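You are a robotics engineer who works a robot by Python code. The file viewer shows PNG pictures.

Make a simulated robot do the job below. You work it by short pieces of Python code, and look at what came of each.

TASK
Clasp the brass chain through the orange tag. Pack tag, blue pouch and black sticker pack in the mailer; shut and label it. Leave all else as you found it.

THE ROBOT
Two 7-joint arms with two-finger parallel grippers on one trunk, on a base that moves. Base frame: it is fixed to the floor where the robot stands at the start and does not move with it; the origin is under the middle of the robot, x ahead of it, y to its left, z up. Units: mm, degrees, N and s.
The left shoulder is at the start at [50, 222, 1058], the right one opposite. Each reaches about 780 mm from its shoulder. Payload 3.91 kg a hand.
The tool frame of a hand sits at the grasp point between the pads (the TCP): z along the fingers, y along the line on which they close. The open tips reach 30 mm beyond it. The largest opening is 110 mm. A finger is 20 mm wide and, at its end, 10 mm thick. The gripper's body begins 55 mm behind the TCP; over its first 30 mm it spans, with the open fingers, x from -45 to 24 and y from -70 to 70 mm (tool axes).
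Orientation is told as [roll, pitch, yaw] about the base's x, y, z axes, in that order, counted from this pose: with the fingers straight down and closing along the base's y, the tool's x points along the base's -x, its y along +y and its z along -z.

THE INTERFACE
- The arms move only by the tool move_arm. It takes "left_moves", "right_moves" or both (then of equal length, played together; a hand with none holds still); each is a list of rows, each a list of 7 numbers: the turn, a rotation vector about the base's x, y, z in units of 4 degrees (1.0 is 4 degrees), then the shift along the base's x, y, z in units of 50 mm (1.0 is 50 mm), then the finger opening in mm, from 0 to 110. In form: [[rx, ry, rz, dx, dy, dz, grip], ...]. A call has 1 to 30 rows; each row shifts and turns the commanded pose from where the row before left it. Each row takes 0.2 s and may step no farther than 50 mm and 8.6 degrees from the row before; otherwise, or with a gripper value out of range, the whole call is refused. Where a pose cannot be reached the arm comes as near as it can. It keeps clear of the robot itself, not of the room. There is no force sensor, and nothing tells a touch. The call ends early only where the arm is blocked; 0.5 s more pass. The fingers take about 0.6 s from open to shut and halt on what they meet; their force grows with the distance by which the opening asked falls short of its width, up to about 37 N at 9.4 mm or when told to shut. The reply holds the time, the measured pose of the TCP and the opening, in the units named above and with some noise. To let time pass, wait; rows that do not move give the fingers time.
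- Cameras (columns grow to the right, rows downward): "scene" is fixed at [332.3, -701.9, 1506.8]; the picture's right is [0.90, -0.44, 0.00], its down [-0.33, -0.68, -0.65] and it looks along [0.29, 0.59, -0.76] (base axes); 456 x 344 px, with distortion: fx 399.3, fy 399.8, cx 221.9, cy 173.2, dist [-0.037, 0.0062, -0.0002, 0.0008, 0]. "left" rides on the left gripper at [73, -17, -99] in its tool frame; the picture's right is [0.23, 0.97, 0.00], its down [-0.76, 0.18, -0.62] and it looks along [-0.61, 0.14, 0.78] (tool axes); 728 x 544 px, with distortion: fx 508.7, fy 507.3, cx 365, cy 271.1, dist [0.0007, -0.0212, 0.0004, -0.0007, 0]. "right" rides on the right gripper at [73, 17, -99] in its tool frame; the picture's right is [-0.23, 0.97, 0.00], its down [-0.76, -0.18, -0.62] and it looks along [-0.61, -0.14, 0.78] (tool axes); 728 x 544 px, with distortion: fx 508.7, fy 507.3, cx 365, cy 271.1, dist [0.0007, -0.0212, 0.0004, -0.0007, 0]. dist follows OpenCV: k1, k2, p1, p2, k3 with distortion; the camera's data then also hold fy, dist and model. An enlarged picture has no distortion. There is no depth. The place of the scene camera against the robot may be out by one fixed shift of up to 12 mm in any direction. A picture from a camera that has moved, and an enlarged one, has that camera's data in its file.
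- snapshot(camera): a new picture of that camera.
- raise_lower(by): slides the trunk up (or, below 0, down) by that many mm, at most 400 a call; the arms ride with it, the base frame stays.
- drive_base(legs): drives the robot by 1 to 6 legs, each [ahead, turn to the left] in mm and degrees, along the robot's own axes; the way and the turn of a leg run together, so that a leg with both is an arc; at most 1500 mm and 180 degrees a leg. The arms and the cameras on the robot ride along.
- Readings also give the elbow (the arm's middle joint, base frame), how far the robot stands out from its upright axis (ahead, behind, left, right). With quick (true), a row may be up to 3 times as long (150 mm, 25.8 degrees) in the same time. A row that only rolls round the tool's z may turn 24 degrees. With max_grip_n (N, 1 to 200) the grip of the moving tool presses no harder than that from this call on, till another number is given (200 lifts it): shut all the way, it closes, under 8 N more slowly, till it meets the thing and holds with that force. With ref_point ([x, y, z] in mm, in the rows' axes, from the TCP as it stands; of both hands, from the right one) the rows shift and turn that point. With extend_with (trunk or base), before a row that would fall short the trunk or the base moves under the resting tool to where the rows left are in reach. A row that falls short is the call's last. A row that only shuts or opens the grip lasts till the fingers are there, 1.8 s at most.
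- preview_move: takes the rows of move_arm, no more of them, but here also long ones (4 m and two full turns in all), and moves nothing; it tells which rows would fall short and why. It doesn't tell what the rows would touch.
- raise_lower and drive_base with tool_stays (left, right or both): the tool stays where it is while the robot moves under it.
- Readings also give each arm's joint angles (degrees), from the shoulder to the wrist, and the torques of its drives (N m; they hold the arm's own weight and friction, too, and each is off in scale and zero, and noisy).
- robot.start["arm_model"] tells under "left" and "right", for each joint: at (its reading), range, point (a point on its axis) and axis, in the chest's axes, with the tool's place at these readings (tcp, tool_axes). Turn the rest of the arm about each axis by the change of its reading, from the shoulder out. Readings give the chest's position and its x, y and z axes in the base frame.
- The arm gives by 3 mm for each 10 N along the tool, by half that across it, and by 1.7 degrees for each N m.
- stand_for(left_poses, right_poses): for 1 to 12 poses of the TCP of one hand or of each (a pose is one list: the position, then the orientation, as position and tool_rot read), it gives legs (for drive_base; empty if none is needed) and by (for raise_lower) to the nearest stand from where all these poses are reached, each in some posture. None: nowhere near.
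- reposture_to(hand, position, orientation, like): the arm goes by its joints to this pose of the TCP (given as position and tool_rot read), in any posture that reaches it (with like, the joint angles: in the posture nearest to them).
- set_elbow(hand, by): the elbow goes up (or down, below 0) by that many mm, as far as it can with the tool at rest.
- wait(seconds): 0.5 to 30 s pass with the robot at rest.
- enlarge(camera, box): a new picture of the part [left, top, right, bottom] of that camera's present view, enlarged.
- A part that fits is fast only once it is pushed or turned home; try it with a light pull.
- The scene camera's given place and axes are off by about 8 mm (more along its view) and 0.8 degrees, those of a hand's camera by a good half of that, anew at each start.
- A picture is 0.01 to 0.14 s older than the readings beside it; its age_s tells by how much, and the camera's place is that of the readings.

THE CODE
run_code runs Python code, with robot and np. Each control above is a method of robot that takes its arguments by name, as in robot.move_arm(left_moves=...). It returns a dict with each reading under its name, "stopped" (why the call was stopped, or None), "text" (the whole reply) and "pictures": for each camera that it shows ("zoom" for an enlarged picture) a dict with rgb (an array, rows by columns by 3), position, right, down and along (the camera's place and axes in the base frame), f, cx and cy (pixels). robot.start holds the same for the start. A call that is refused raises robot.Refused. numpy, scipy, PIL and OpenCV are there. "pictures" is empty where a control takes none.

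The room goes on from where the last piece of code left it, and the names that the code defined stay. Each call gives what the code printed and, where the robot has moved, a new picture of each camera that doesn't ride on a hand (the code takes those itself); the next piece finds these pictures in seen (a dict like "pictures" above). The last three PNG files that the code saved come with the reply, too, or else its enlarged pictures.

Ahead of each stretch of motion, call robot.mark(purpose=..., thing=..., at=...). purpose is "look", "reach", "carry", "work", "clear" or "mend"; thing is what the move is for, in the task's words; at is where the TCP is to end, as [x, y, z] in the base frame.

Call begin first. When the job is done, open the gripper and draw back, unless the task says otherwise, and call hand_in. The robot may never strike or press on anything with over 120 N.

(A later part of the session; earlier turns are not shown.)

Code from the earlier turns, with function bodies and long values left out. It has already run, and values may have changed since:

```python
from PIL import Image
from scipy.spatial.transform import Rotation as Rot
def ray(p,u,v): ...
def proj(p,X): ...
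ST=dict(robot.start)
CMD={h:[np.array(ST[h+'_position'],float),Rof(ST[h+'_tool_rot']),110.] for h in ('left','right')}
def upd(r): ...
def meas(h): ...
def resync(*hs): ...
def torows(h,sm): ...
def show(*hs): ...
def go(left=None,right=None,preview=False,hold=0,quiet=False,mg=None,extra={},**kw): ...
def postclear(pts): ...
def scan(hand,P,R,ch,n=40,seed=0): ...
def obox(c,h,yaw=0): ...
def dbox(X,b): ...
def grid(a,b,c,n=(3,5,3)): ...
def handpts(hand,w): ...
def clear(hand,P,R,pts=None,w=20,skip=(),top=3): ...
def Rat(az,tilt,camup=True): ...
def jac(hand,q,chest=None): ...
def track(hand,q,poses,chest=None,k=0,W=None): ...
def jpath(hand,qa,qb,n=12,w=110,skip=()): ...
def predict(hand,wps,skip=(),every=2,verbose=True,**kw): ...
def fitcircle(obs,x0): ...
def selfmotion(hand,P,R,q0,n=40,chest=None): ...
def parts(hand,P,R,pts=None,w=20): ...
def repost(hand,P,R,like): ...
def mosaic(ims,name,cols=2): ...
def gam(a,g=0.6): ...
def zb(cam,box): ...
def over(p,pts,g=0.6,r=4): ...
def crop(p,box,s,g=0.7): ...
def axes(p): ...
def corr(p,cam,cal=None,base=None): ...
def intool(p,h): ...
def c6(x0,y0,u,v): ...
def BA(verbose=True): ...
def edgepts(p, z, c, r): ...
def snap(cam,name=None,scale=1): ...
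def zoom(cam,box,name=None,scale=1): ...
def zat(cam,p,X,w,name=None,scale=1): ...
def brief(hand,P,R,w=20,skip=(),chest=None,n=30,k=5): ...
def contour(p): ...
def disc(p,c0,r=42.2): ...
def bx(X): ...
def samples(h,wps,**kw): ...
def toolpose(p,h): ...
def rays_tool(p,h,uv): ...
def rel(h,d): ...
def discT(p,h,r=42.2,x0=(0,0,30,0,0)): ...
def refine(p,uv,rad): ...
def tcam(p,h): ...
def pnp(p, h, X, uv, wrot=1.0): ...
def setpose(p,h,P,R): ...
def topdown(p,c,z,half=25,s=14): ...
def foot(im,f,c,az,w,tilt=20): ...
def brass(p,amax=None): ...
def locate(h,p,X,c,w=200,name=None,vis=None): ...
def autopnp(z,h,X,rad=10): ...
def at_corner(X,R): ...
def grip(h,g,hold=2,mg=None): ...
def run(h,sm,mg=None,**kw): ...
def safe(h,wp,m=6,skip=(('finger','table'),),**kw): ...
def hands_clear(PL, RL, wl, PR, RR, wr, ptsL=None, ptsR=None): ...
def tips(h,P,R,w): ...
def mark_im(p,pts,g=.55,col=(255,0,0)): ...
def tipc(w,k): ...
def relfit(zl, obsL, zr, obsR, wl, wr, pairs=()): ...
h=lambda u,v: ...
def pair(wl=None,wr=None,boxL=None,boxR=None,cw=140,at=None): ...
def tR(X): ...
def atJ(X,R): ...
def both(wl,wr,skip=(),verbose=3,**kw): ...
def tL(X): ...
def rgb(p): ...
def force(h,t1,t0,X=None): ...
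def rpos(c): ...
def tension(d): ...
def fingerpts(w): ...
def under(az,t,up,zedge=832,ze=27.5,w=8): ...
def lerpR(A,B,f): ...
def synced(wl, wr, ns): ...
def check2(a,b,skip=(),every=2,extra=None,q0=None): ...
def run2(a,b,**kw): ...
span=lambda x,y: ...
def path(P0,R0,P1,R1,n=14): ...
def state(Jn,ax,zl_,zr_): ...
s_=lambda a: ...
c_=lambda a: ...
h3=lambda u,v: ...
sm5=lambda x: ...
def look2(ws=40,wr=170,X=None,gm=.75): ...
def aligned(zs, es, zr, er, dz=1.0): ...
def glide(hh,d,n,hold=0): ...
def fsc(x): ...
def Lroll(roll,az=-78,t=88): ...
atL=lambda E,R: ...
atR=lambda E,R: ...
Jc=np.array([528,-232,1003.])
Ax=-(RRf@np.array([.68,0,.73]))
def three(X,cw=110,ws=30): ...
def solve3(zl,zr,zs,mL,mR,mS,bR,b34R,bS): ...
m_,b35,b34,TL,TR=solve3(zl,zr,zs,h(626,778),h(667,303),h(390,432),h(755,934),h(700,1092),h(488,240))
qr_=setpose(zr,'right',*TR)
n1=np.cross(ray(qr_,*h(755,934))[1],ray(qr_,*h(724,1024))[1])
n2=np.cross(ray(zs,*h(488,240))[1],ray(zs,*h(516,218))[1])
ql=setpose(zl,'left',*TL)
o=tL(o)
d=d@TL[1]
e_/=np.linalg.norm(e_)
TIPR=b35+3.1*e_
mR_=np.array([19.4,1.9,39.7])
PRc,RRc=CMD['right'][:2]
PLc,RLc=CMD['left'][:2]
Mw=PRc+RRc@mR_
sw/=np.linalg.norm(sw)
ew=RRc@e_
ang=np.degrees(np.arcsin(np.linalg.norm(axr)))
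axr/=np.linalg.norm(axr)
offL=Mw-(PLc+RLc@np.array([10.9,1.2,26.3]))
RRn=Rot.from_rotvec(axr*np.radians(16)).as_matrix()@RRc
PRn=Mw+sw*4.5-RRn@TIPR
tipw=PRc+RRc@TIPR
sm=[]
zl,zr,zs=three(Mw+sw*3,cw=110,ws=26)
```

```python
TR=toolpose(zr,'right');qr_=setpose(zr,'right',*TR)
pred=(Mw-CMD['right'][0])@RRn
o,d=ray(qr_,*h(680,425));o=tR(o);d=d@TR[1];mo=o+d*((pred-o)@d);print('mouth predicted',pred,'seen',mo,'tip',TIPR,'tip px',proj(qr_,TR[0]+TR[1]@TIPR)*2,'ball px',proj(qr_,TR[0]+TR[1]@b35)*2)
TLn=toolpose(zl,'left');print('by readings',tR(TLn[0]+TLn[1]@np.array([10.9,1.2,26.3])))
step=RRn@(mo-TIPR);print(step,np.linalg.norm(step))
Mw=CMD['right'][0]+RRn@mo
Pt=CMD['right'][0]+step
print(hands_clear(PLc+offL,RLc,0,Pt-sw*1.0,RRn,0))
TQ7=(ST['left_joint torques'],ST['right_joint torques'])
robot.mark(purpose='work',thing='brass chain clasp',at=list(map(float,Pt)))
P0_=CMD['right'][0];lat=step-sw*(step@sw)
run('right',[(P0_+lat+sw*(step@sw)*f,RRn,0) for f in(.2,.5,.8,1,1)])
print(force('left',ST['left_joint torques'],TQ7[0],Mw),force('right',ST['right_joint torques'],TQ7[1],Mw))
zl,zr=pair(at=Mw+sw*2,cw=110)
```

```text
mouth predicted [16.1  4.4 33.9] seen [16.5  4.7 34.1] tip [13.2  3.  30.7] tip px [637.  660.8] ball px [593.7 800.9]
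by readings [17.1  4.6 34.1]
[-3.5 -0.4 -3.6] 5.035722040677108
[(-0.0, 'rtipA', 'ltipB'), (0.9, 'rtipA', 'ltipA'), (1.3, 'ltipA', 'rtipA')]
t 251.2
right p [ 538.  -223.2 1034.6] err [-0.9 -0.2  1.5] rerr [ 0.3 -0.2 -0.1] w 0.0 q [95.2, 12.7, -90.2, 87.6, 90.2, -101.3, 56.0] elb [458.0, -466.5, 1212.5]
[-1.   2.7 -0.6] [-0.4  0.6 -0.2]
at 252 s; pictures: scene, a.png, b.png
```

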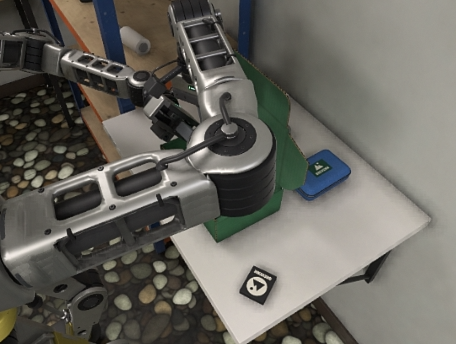

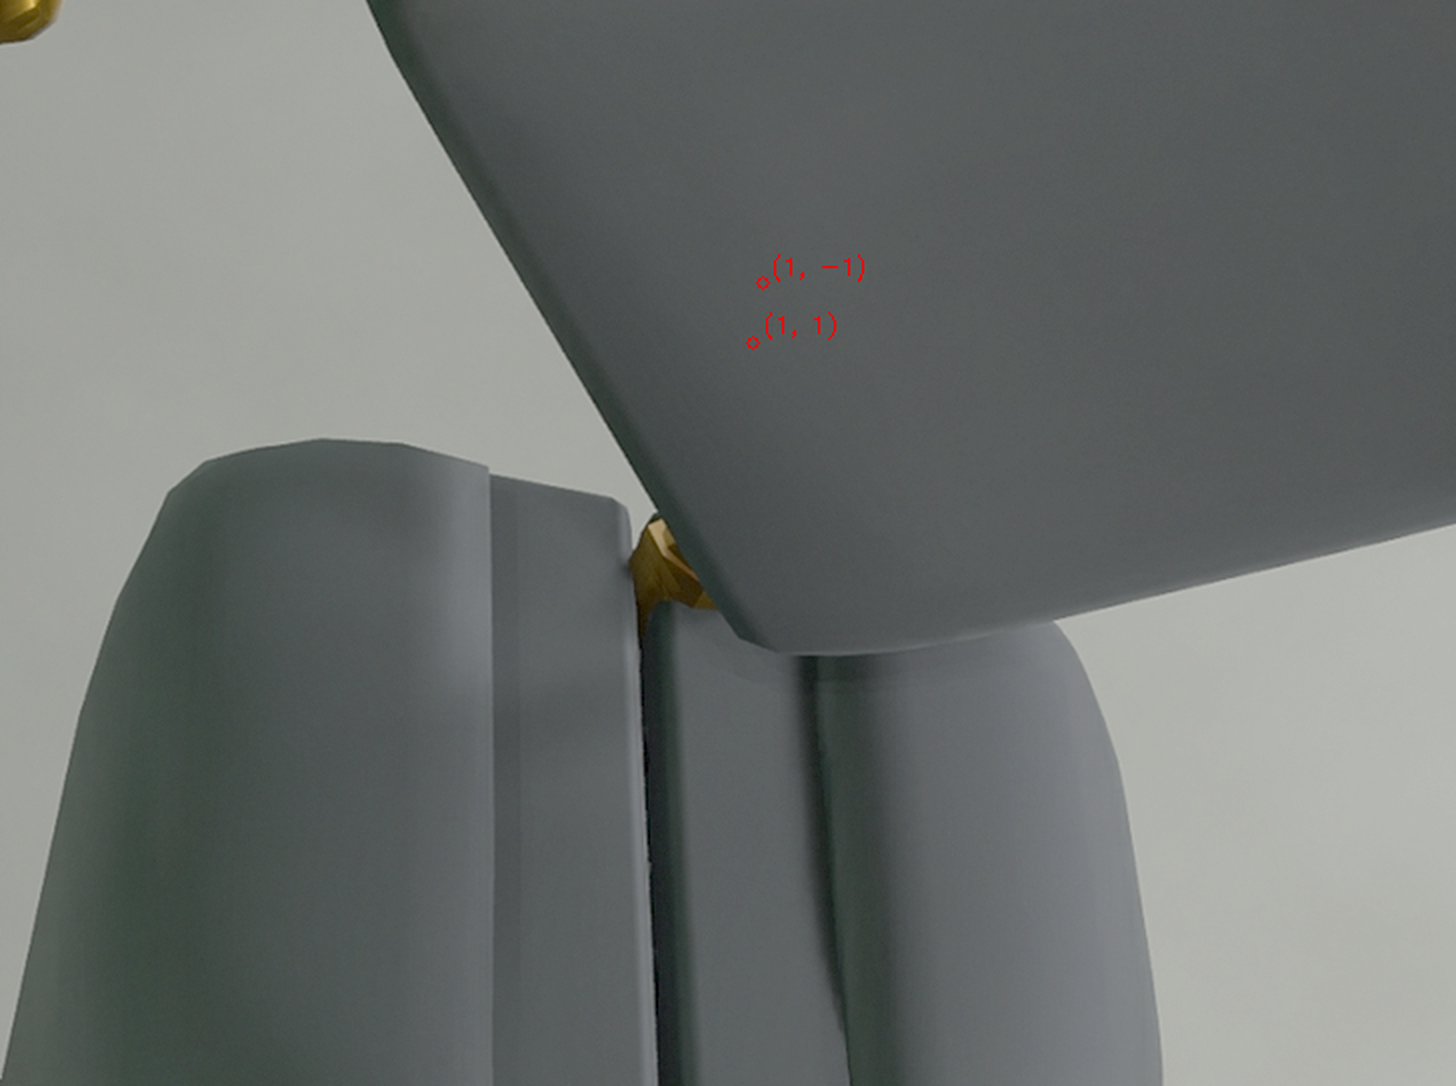

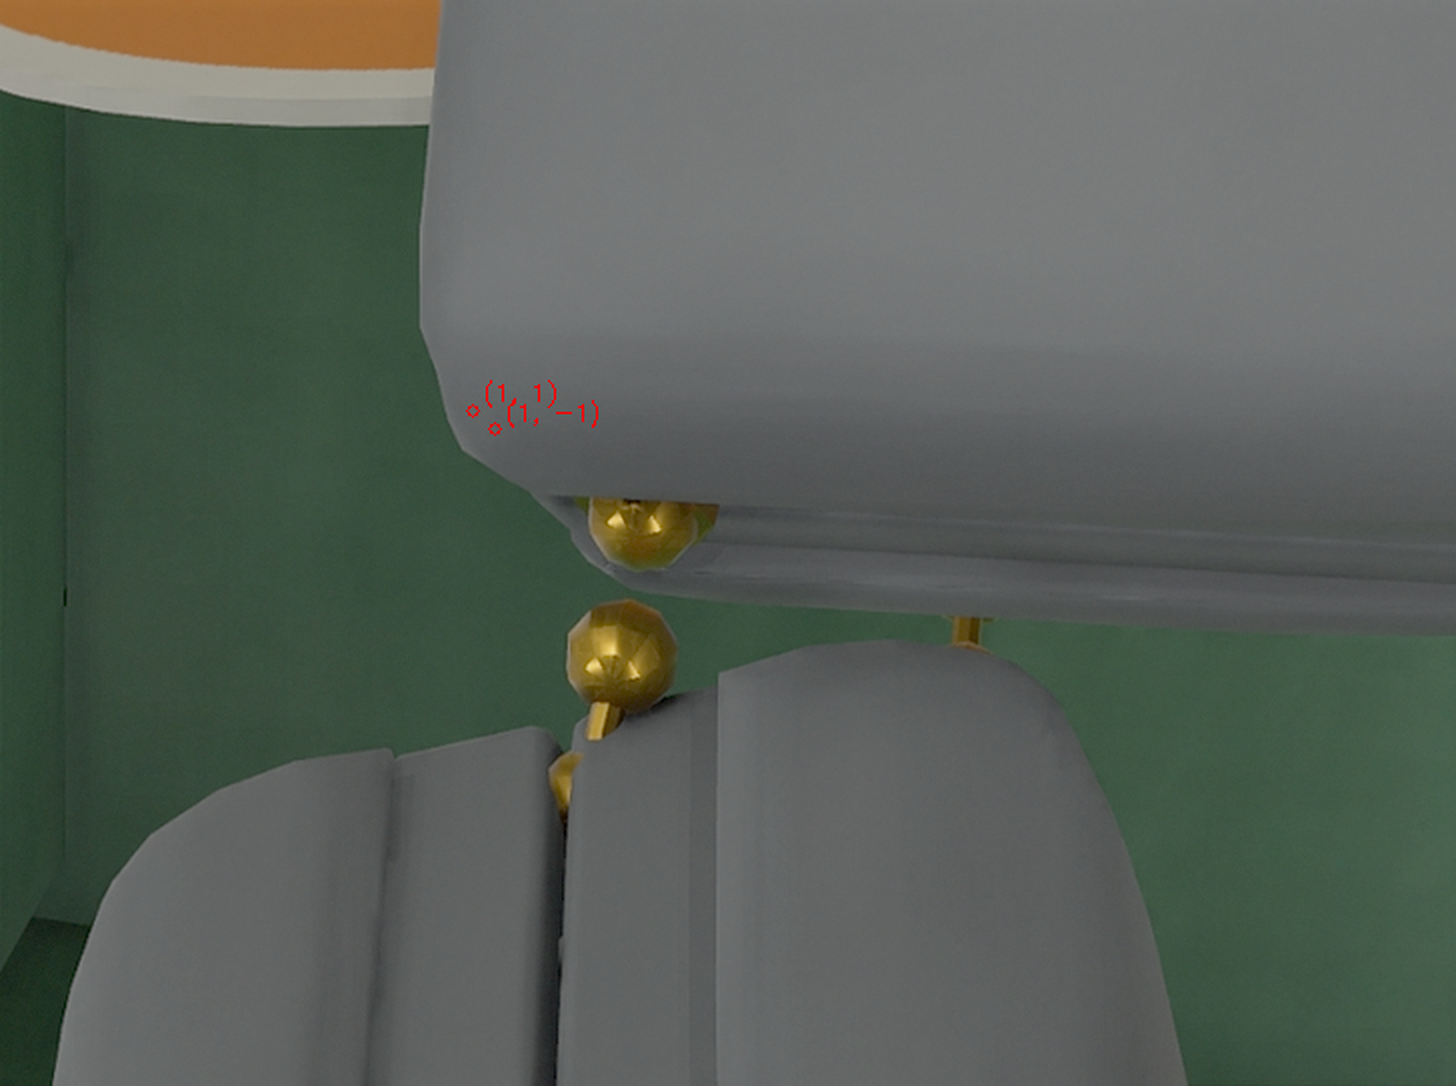

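```python
TR=toolpose(zr,'right');qr_=setpose(zr,'right',*TR)
o,d=ray(qr_,*h(643,514));o=tR(o);d=d@TR[1];mo=o+d*((TIPR-o)@d);print('mouth',mo,'tip',TIPR)
lat=RRn@(mo-TIPR);lat-=sw*(lat@sw);print(lat)
Pt=CMD['right'][0]+lat
robot.mark(purpose='work',thing='brass chain clasp',at=list(map(float,Pt-sw*1.2)))
r=run('right',[(Pt-sw*.6,RRn,0),(Pt-sw*1.2,RRn,0),(Pt-sw*1.2,RRn,0)])
print(r['text'])
print(force('left',ST['left_joint torques'],TQ7[0],Mw),force('right',ST['right_joint torques'],TQ7[1],Mw))
zl,zr=pair(at=Mw+sw*2,cw=110)
```

```text
mouth [13.3  2.6 30.7] tip [13.2  3.  30.7]
[ 0.  -0.4  0.1]
t 252.5
right p [ 538.8 -223.8 1033.6] err [ 0.7 -0.2  1.3] rerr [ 0.3 -0.2 -0.1] w 0.0 q [95.1, 12.9, -90.2, 87.8, 90.1, -101.2, 56.0] elb [455.5, -465.7, 1211.9]
t: 252.5
left_position: [514.8, -208.1, 996.9]
left_tool_rot: [87.4, 36.4, -169.5]
left_width: 0.0
left_joint angles: [44.9, 41.0, -67.6, 103.3, 145.4, -26.3, 143.5]
left_joint torques: [10.75, 1.39, 6.68, 3.3, 0.25, -0.1, -0.21]
left_elbow: [283.1, 192.5, 1022.9]
right_position: [538.8, -223.8, 1033.6]
right_tool_rot: [-11.1, 1.5, 22.7]
right_width: 0.0
right_joint angles: [95.1, 12.9, -90.2, 87.8, 90.1, -101.2, 56.0]
right_joint torques: [13.53, 0.54, 5.5, -1.01, -0.07, -0.15, 0.01]
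right_elbow: [455.5, -465.7, 1211.9]
right joints allow a turn about the tool's z of: [110.0, -220.0]
trunk travel left (down, up): [-428.0, 54.0]
robot x, y, heading: [87.8, -225.0, 4.3]
stands out: [500.0, 293.0, 473.0, 323.0]
chest position: [93.0, -224.6, 1187.2]
chest axes: [[0.9971, 0.0765, 0.0], [-0.0765, 0.9971, 0.0], [0.0, 0.0, 1.0]]
[-0.9  1.6 -0.5] [ 0.6  0.7 -0.2]
at 253 s; pictures: scene, a.png, b.png
```

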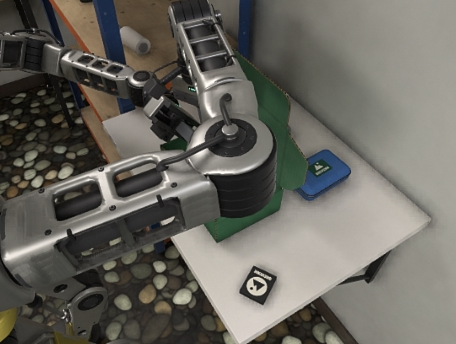

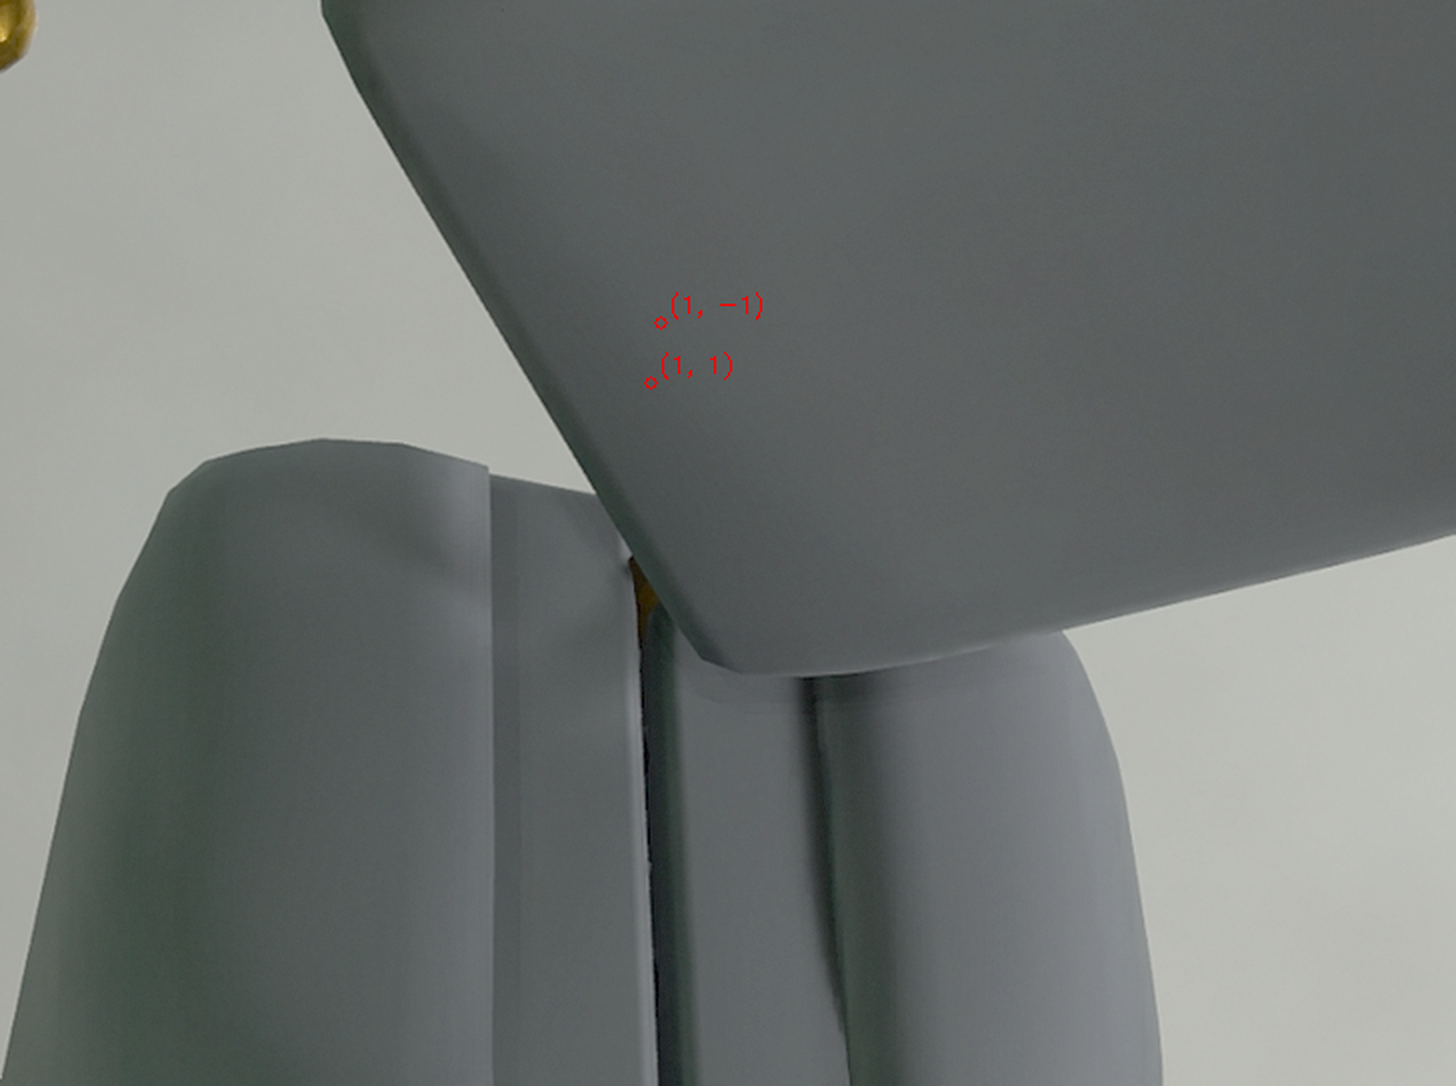

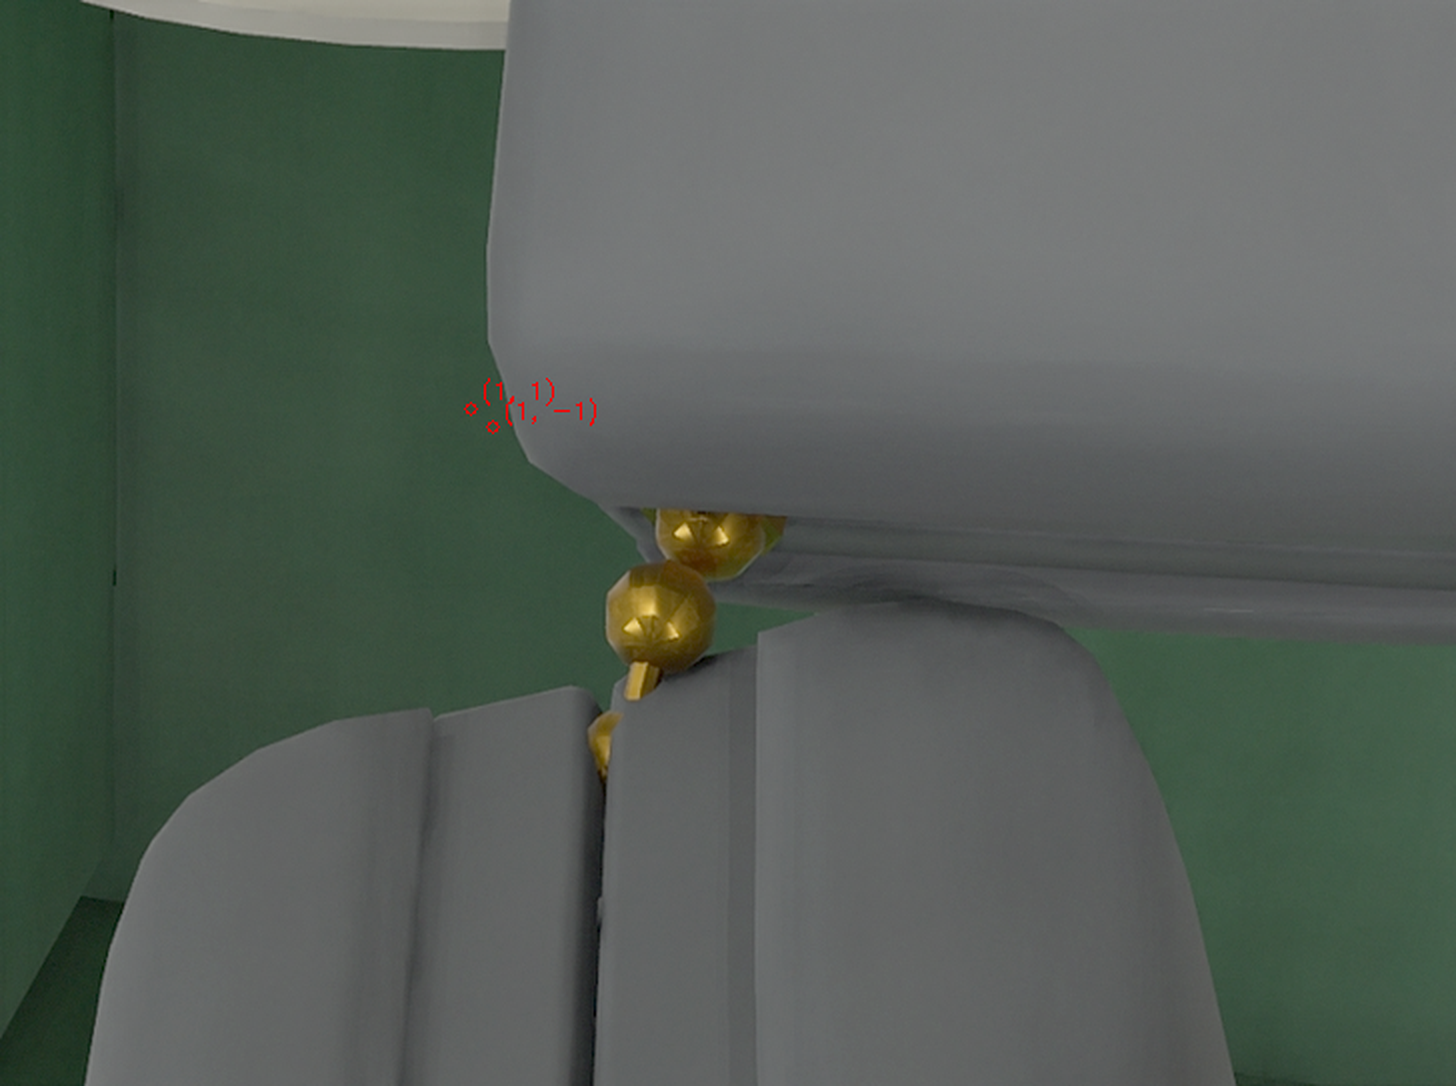

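```python
Phome=CMD['right'][0].copy()
robot.mark(purpose='work',thing='brass chain clasp, light pull',at=list(map(float,Phome+sw*5.5)))
r=run('right',[(Phome+sw*k,RRn,0) for k in(1.5,3.5,5.5)]);show('left')
print(force('left',ST['left_joint torques'],TQ7[0],Mw),force('right',ST['right_joint torques'],TQ7[1],Mw))
zl,zr=pair(at=Mw+sw*3,cw=110)
```

```text
t 253.7
right p [ 541.7 -222.6 1038.1] err [-0.1  0.4  1.8] rerr [ 0.3 -0.2 -0.1] w 0.0 q [95.4, 12.7, -90.0, 87.1, 90.3, -101.5, 55.4] elb [455.1, -467.2, 1214.1]
left p [ 514.8 -208.1  996.9] err [ 0.6 -0.3  0.5] rerr [ 0.2 -0.4  0. ] w 0.0 q [44.9, 41.0, -67.6, 103.3, 145.4, -26.3, 143.5] elb [283.1, 192.5, 1022.9]
[-0.4  0.7 -0.8] [0.6 0.1 0.5]
at 254 s; pictures: scene, a.png, b.png
```

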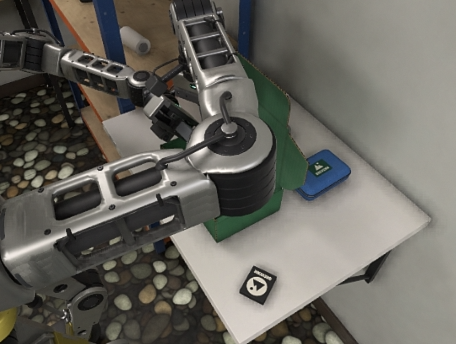

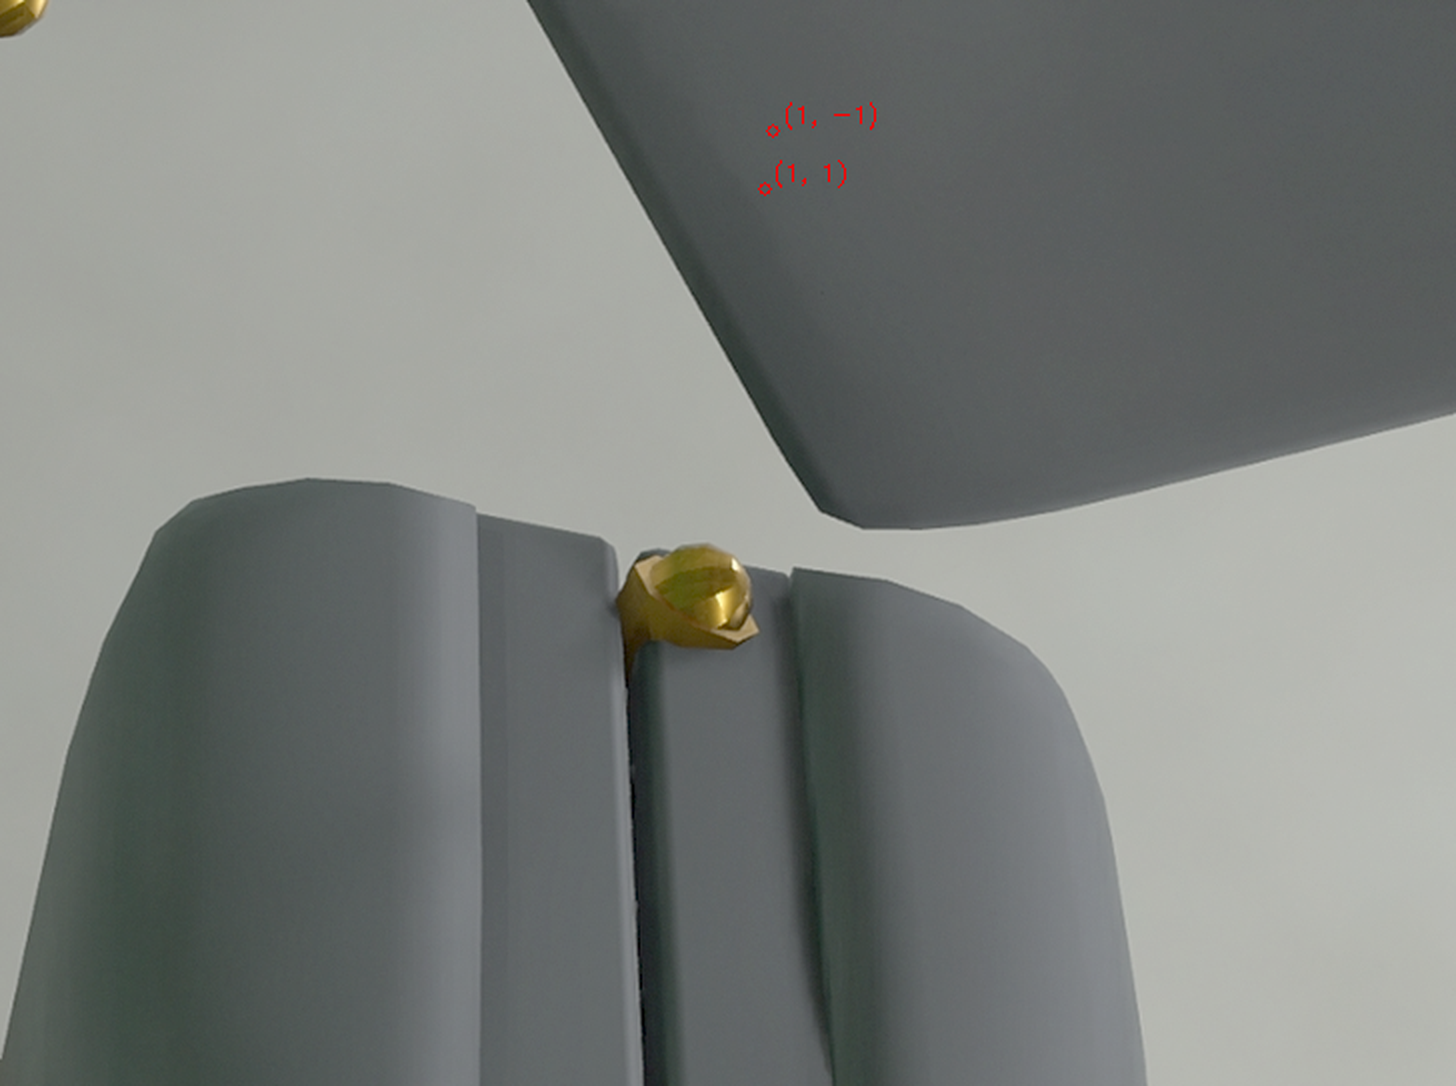

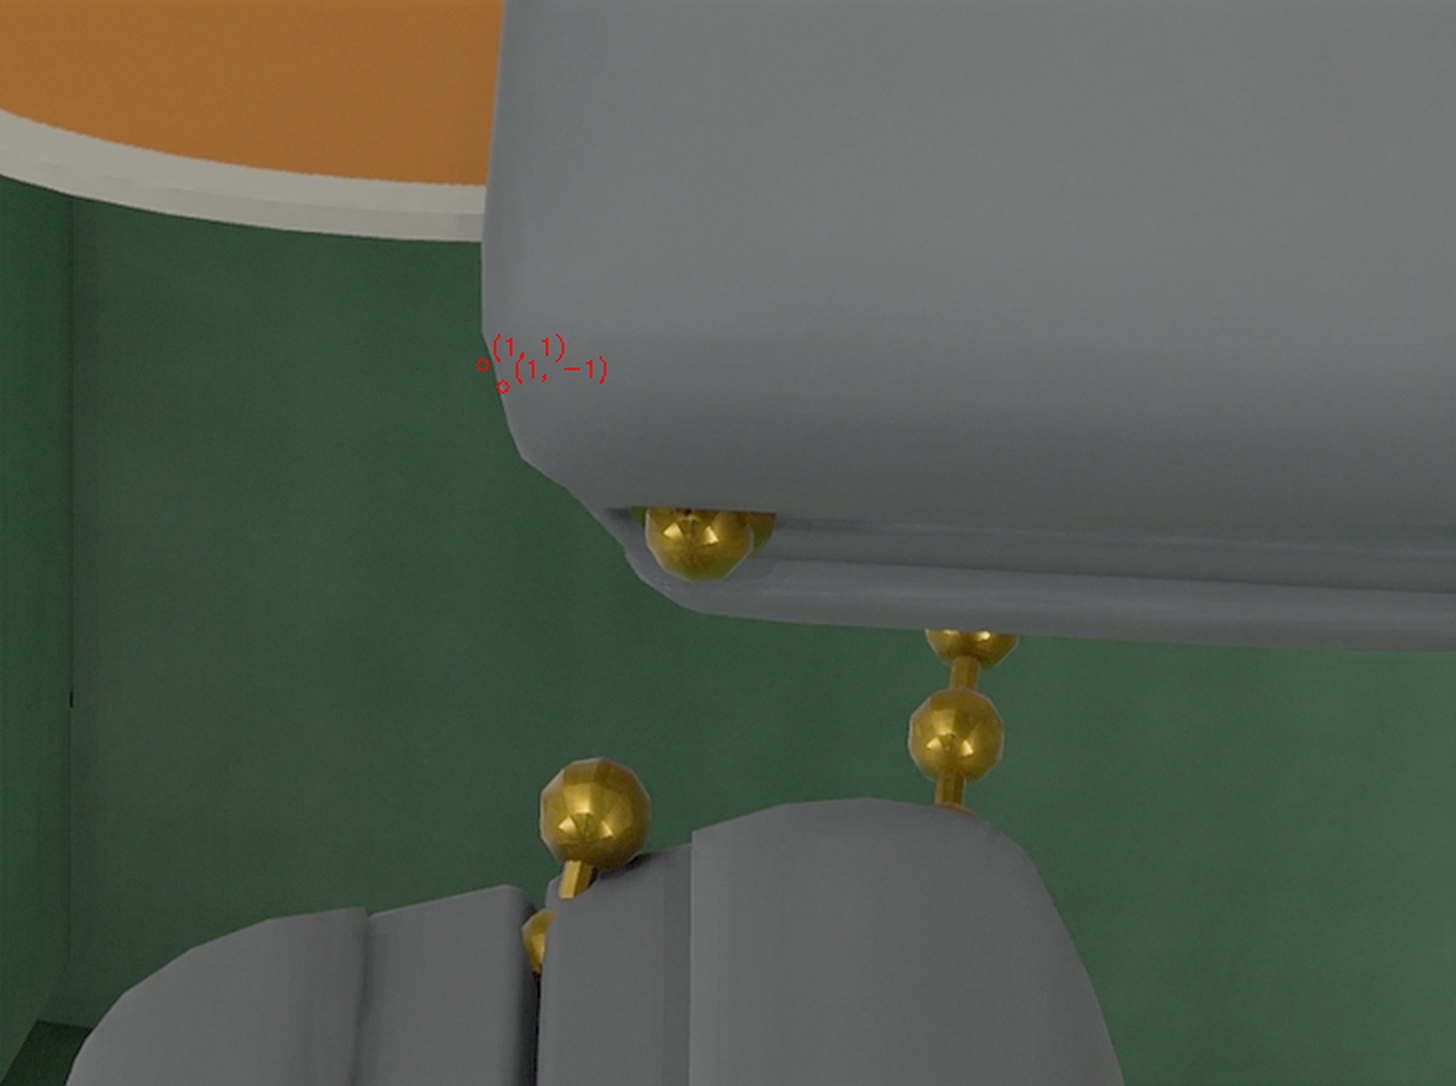

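```python
TR=toolpose(zr,'right');qr_=setpose(zr,'right',*TR)
pred=(Mw-CMD['right'][0])@RRn
o,d=ray(qr_,*h(700,525));o=tR(o);d=d@TR[1];mo=o+d*((pred-o)@d);print(pred,mo)
Mw=CMD['right'][0]+RRn@mo
sw=RLc@np.array([.94,.34,0])
for a_ in(-6,0,5,10):
    Rn=Rot.from_rotvec(axr*np.radians(a_)).as_matrix()@RRc
    print(a_,np.degrees(np.arccos(-(Rn@e_)@sw)).round(),[hands_clear(PLc+offL,RLc,0,Mw-Rn@b35+sw*k,Rn,0)[0] for k in(3.1,1.5,0,-1)])
RRo=RRn;RRn=Rot.from_rotvec(axr*np.radians(2)).as_matrix()@RRc
bw=CMD['right'][0]+RRo@b35;ew=RRn@e_
ap=(sw-ew);ap/=np.linalg.norm(ap)       # midway between the two ends' lines
tgt=Mw-ew*3.1+ap*1.0
sm=[]
for f in(.25,.6,.9,1):
    Rn=lerpR(RRo,RRn,f);sm.append((bw+(tgt-bw)*f**1.5-Rn@b35,Rn,0))
robot.mark(purpose='work',thing='brass chain clasp',at=list(map(float,sm[-1][0])))
run('right',sm)
zl,zr=pair(at=Mw+sw*2,cw=110)
TR=toolpose(zr,'right');qr_=setpose(zr,'right',*TR);print('mouth px expected',proj(qr_,TR[0]+TR[1]@((Mw-CMD['right'][0])@RRn))*2,'tip',proj(qr_,TR[0]+TR[1]@TIPR)*2)
```

```text
[15.8  4.7 33.8] [14.9  4.8 33.4]
-6 30.0 [(4.2, 'ltipA', 'rtipB'), (2.7, 'ltipA', 'rtipB'), (1.3, 'rtipB', 'ltipB'), (0.4, 'rtipB', 'ltipB')]
0 24.0 [(4.3, 'rtipA', 'ltipA'), (2.8, 'rtipA', 'ltipB'), (1.4, 'rtipA', 'ltipB'), (0.4, 'rtipA', 'ltipB')]
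5 20.0 [(3.5, 'rtipA', 'ltipA'), (2.0, 'rtipA', 'ltipB'), (0.6, 'rtipA', 'ltipB'), (-0.4, 'rtipA', 'ltipB')]
10 15.0 [(2.7, 'rtipA', 'ltipA'), (1.2, 'rtipA', 'ltipB'), (-0.2, 'rtipA', 'ltipB'), (-1.2, 'rtipA', 'ltipB')]
t 255.3
right p [ 540.2 -232.3 1036.4] err [-0.7 -2.   1.3] rerr [-0.  -0.2  0.2] w 0.0 q [92.8, 19.9, -86.1, 92.8, 90.6, -95.3, 63.8] elb [452.2, -504.0, 1202.8]
mouth px expected [616.  549.5] tip [610.6 594.6]
at 256 s; pictures: scene, a.png, b.png
```

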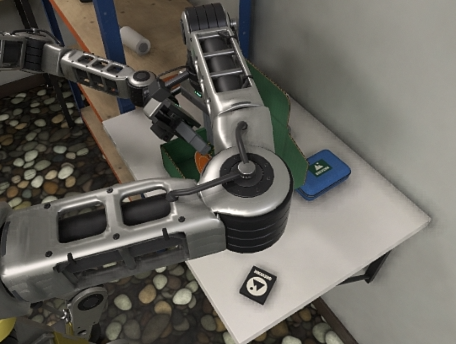

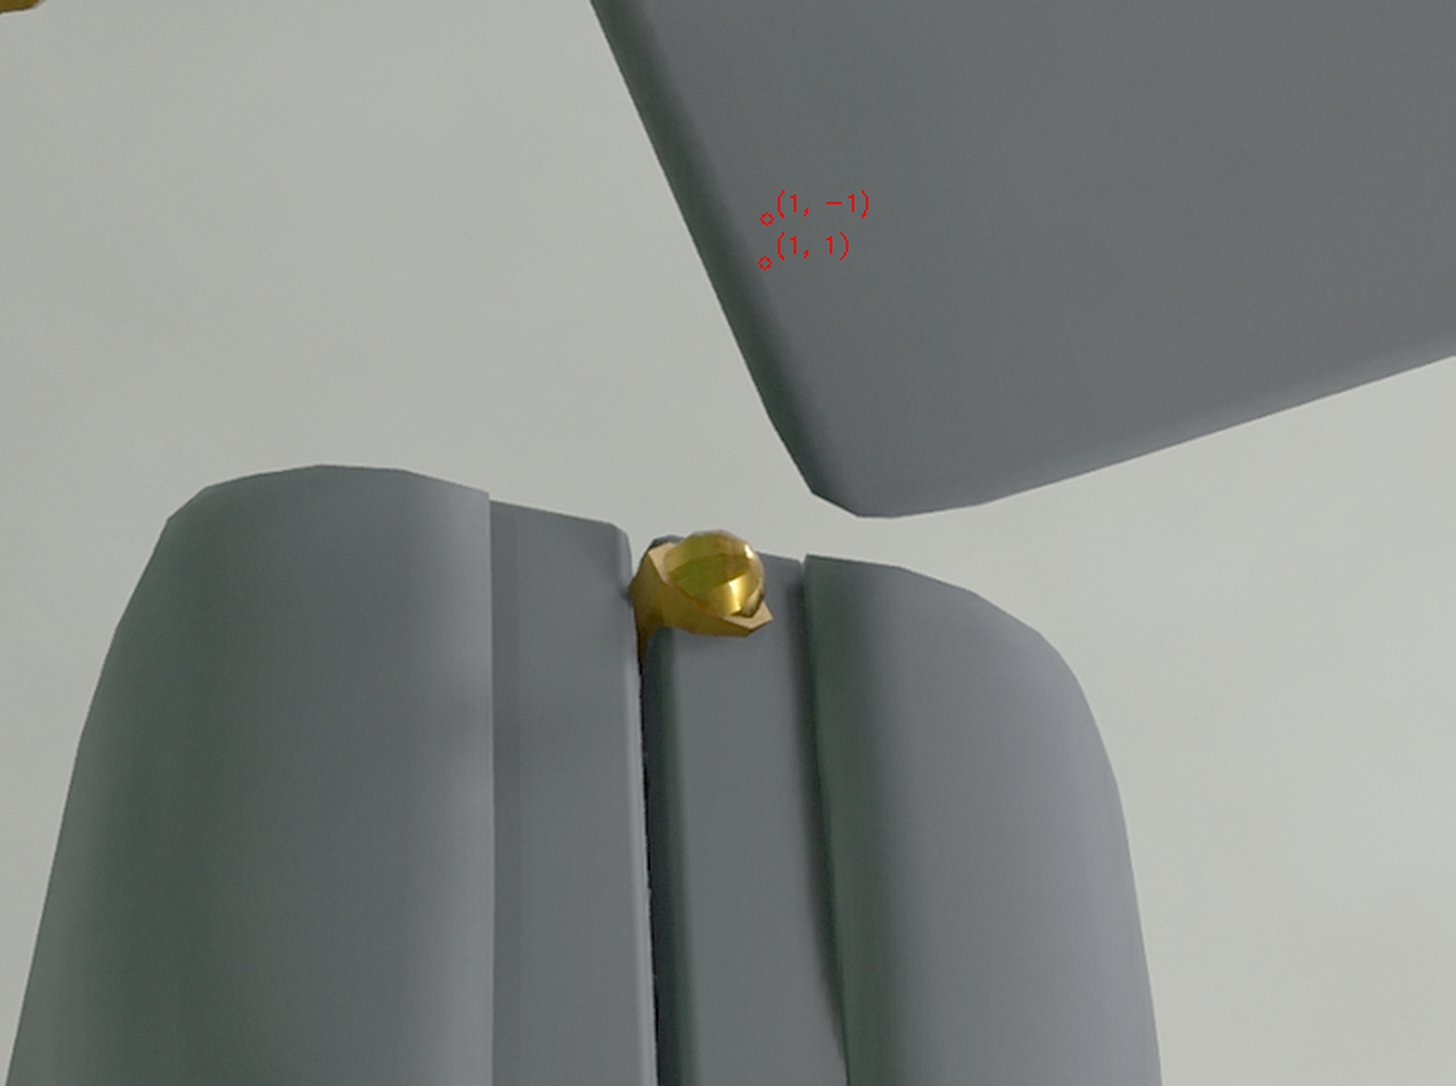

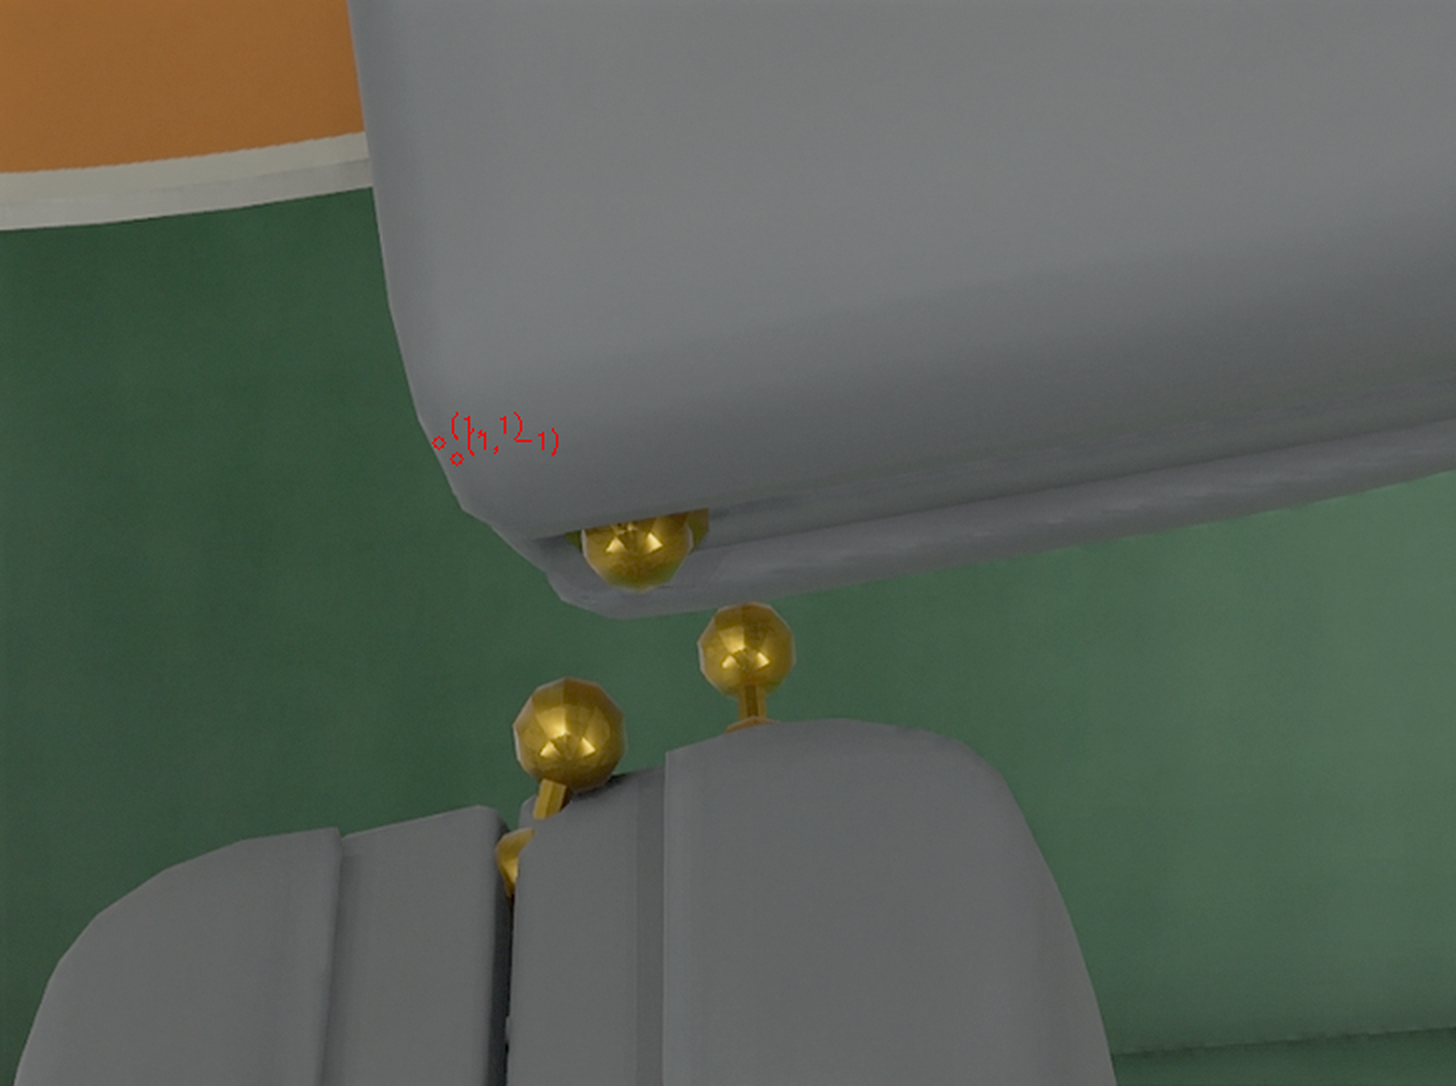

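```python
zs=zat('scene',snap('scene'),Mw+sw*2,24)
Image.fromarray(np.uint8(255*(zs['rgb']/255.)**.85)).resize((zs['rgb'].shape[1]*2,zs['rgb'].shape[0]*2),Image.LANCZOS).save('c.png')
```

```text
at 258 s; pictures: c.png
```

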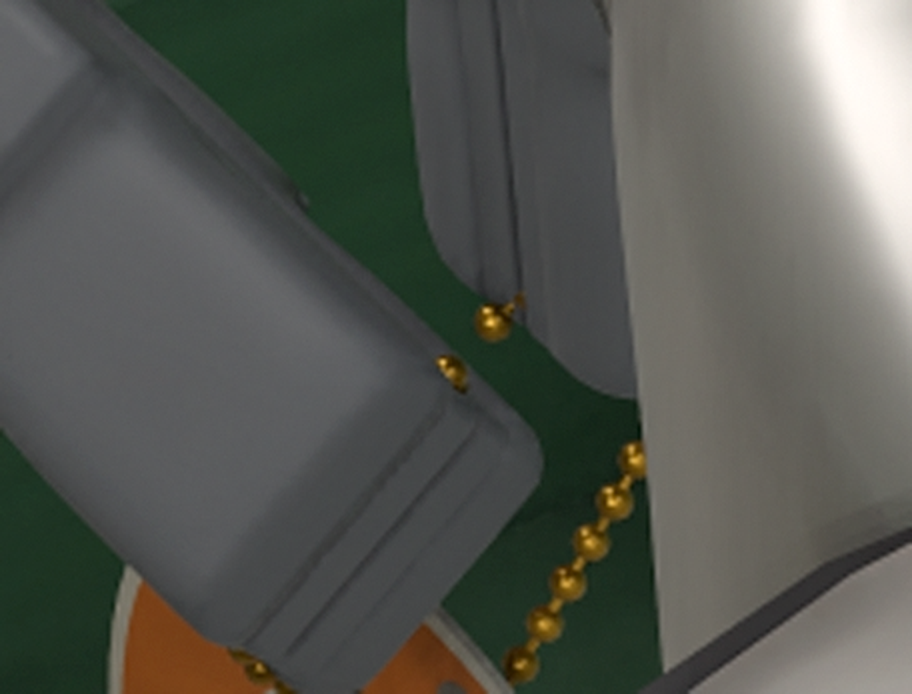

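```python
m_,b35n,b34,TL,TR=solve3(zl,zr,zs,h(712,580),h(638,534),h(450,372),h(569,734),h(520,877),h(493,322))
gap=RRn@(m_-b35n);print('gap',gap,np.linalg.norm(gap),'along',gap@ap,'ew',ew,'sw',sw)
Mw=CMD['right'][0]+RRn@b35+gap
def bead(X): return X-RRn@b35          # TCP that puts the last bead at X
pts_=[Mw-ew*3.1,Mw+ap*2.3,Mw+ap*1.5,Mw+ap*.7,Mw+ap*.7]
TQ7=(ST['left_joint torques'],ST['right_joint torques'])
robot.mark(purpose='work',thing='brass chain clasp',at=list(map(float,bead(pts_[-1]))))
run('right',[(bead(x),RRn,0) for x in pts_])
print(force('left',ST['left_joint torques'],TQ7[0],Mw),force('right',ST['right_joint torques'],TQ7[1],Mw))
zl,zr,zs=three(Mw+sw*2,cw=110,ws=24)
```

```text
shift [ 1.3 -0.2  0.2] [0. 0.] [0. 0.] mouth(R) [13.6  3.7 32.6] ball35(R) [11.5  1.8 28.4] ball34(R) [ 8.9  0.1 28. ] mouth by hand cams (R) [14.1  4.  32.7]
gap [-2.3  1.3 -4.3] 5.062186980908325 along -4.924998355762336 ew [-0.6  0.3 -0.7] sw [0.6 0.1 0.8]
t 259.5
right p [ 539.8 -230.4 1032.4] err [ 0.8 -1.4  1.1] rerr [-0.1 -0.2  0.1] w 0.0 q [92.4, 19.6, -86.3, 92.9, 90.2, -95.0, 64.2] elb [453.5, -503.3, 1199.1]
[ 0.8 -0.3  0.9] [-1.4  0.2  0.1]
at 260 s; pictures: scene, a.png, b.png, c.png
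```

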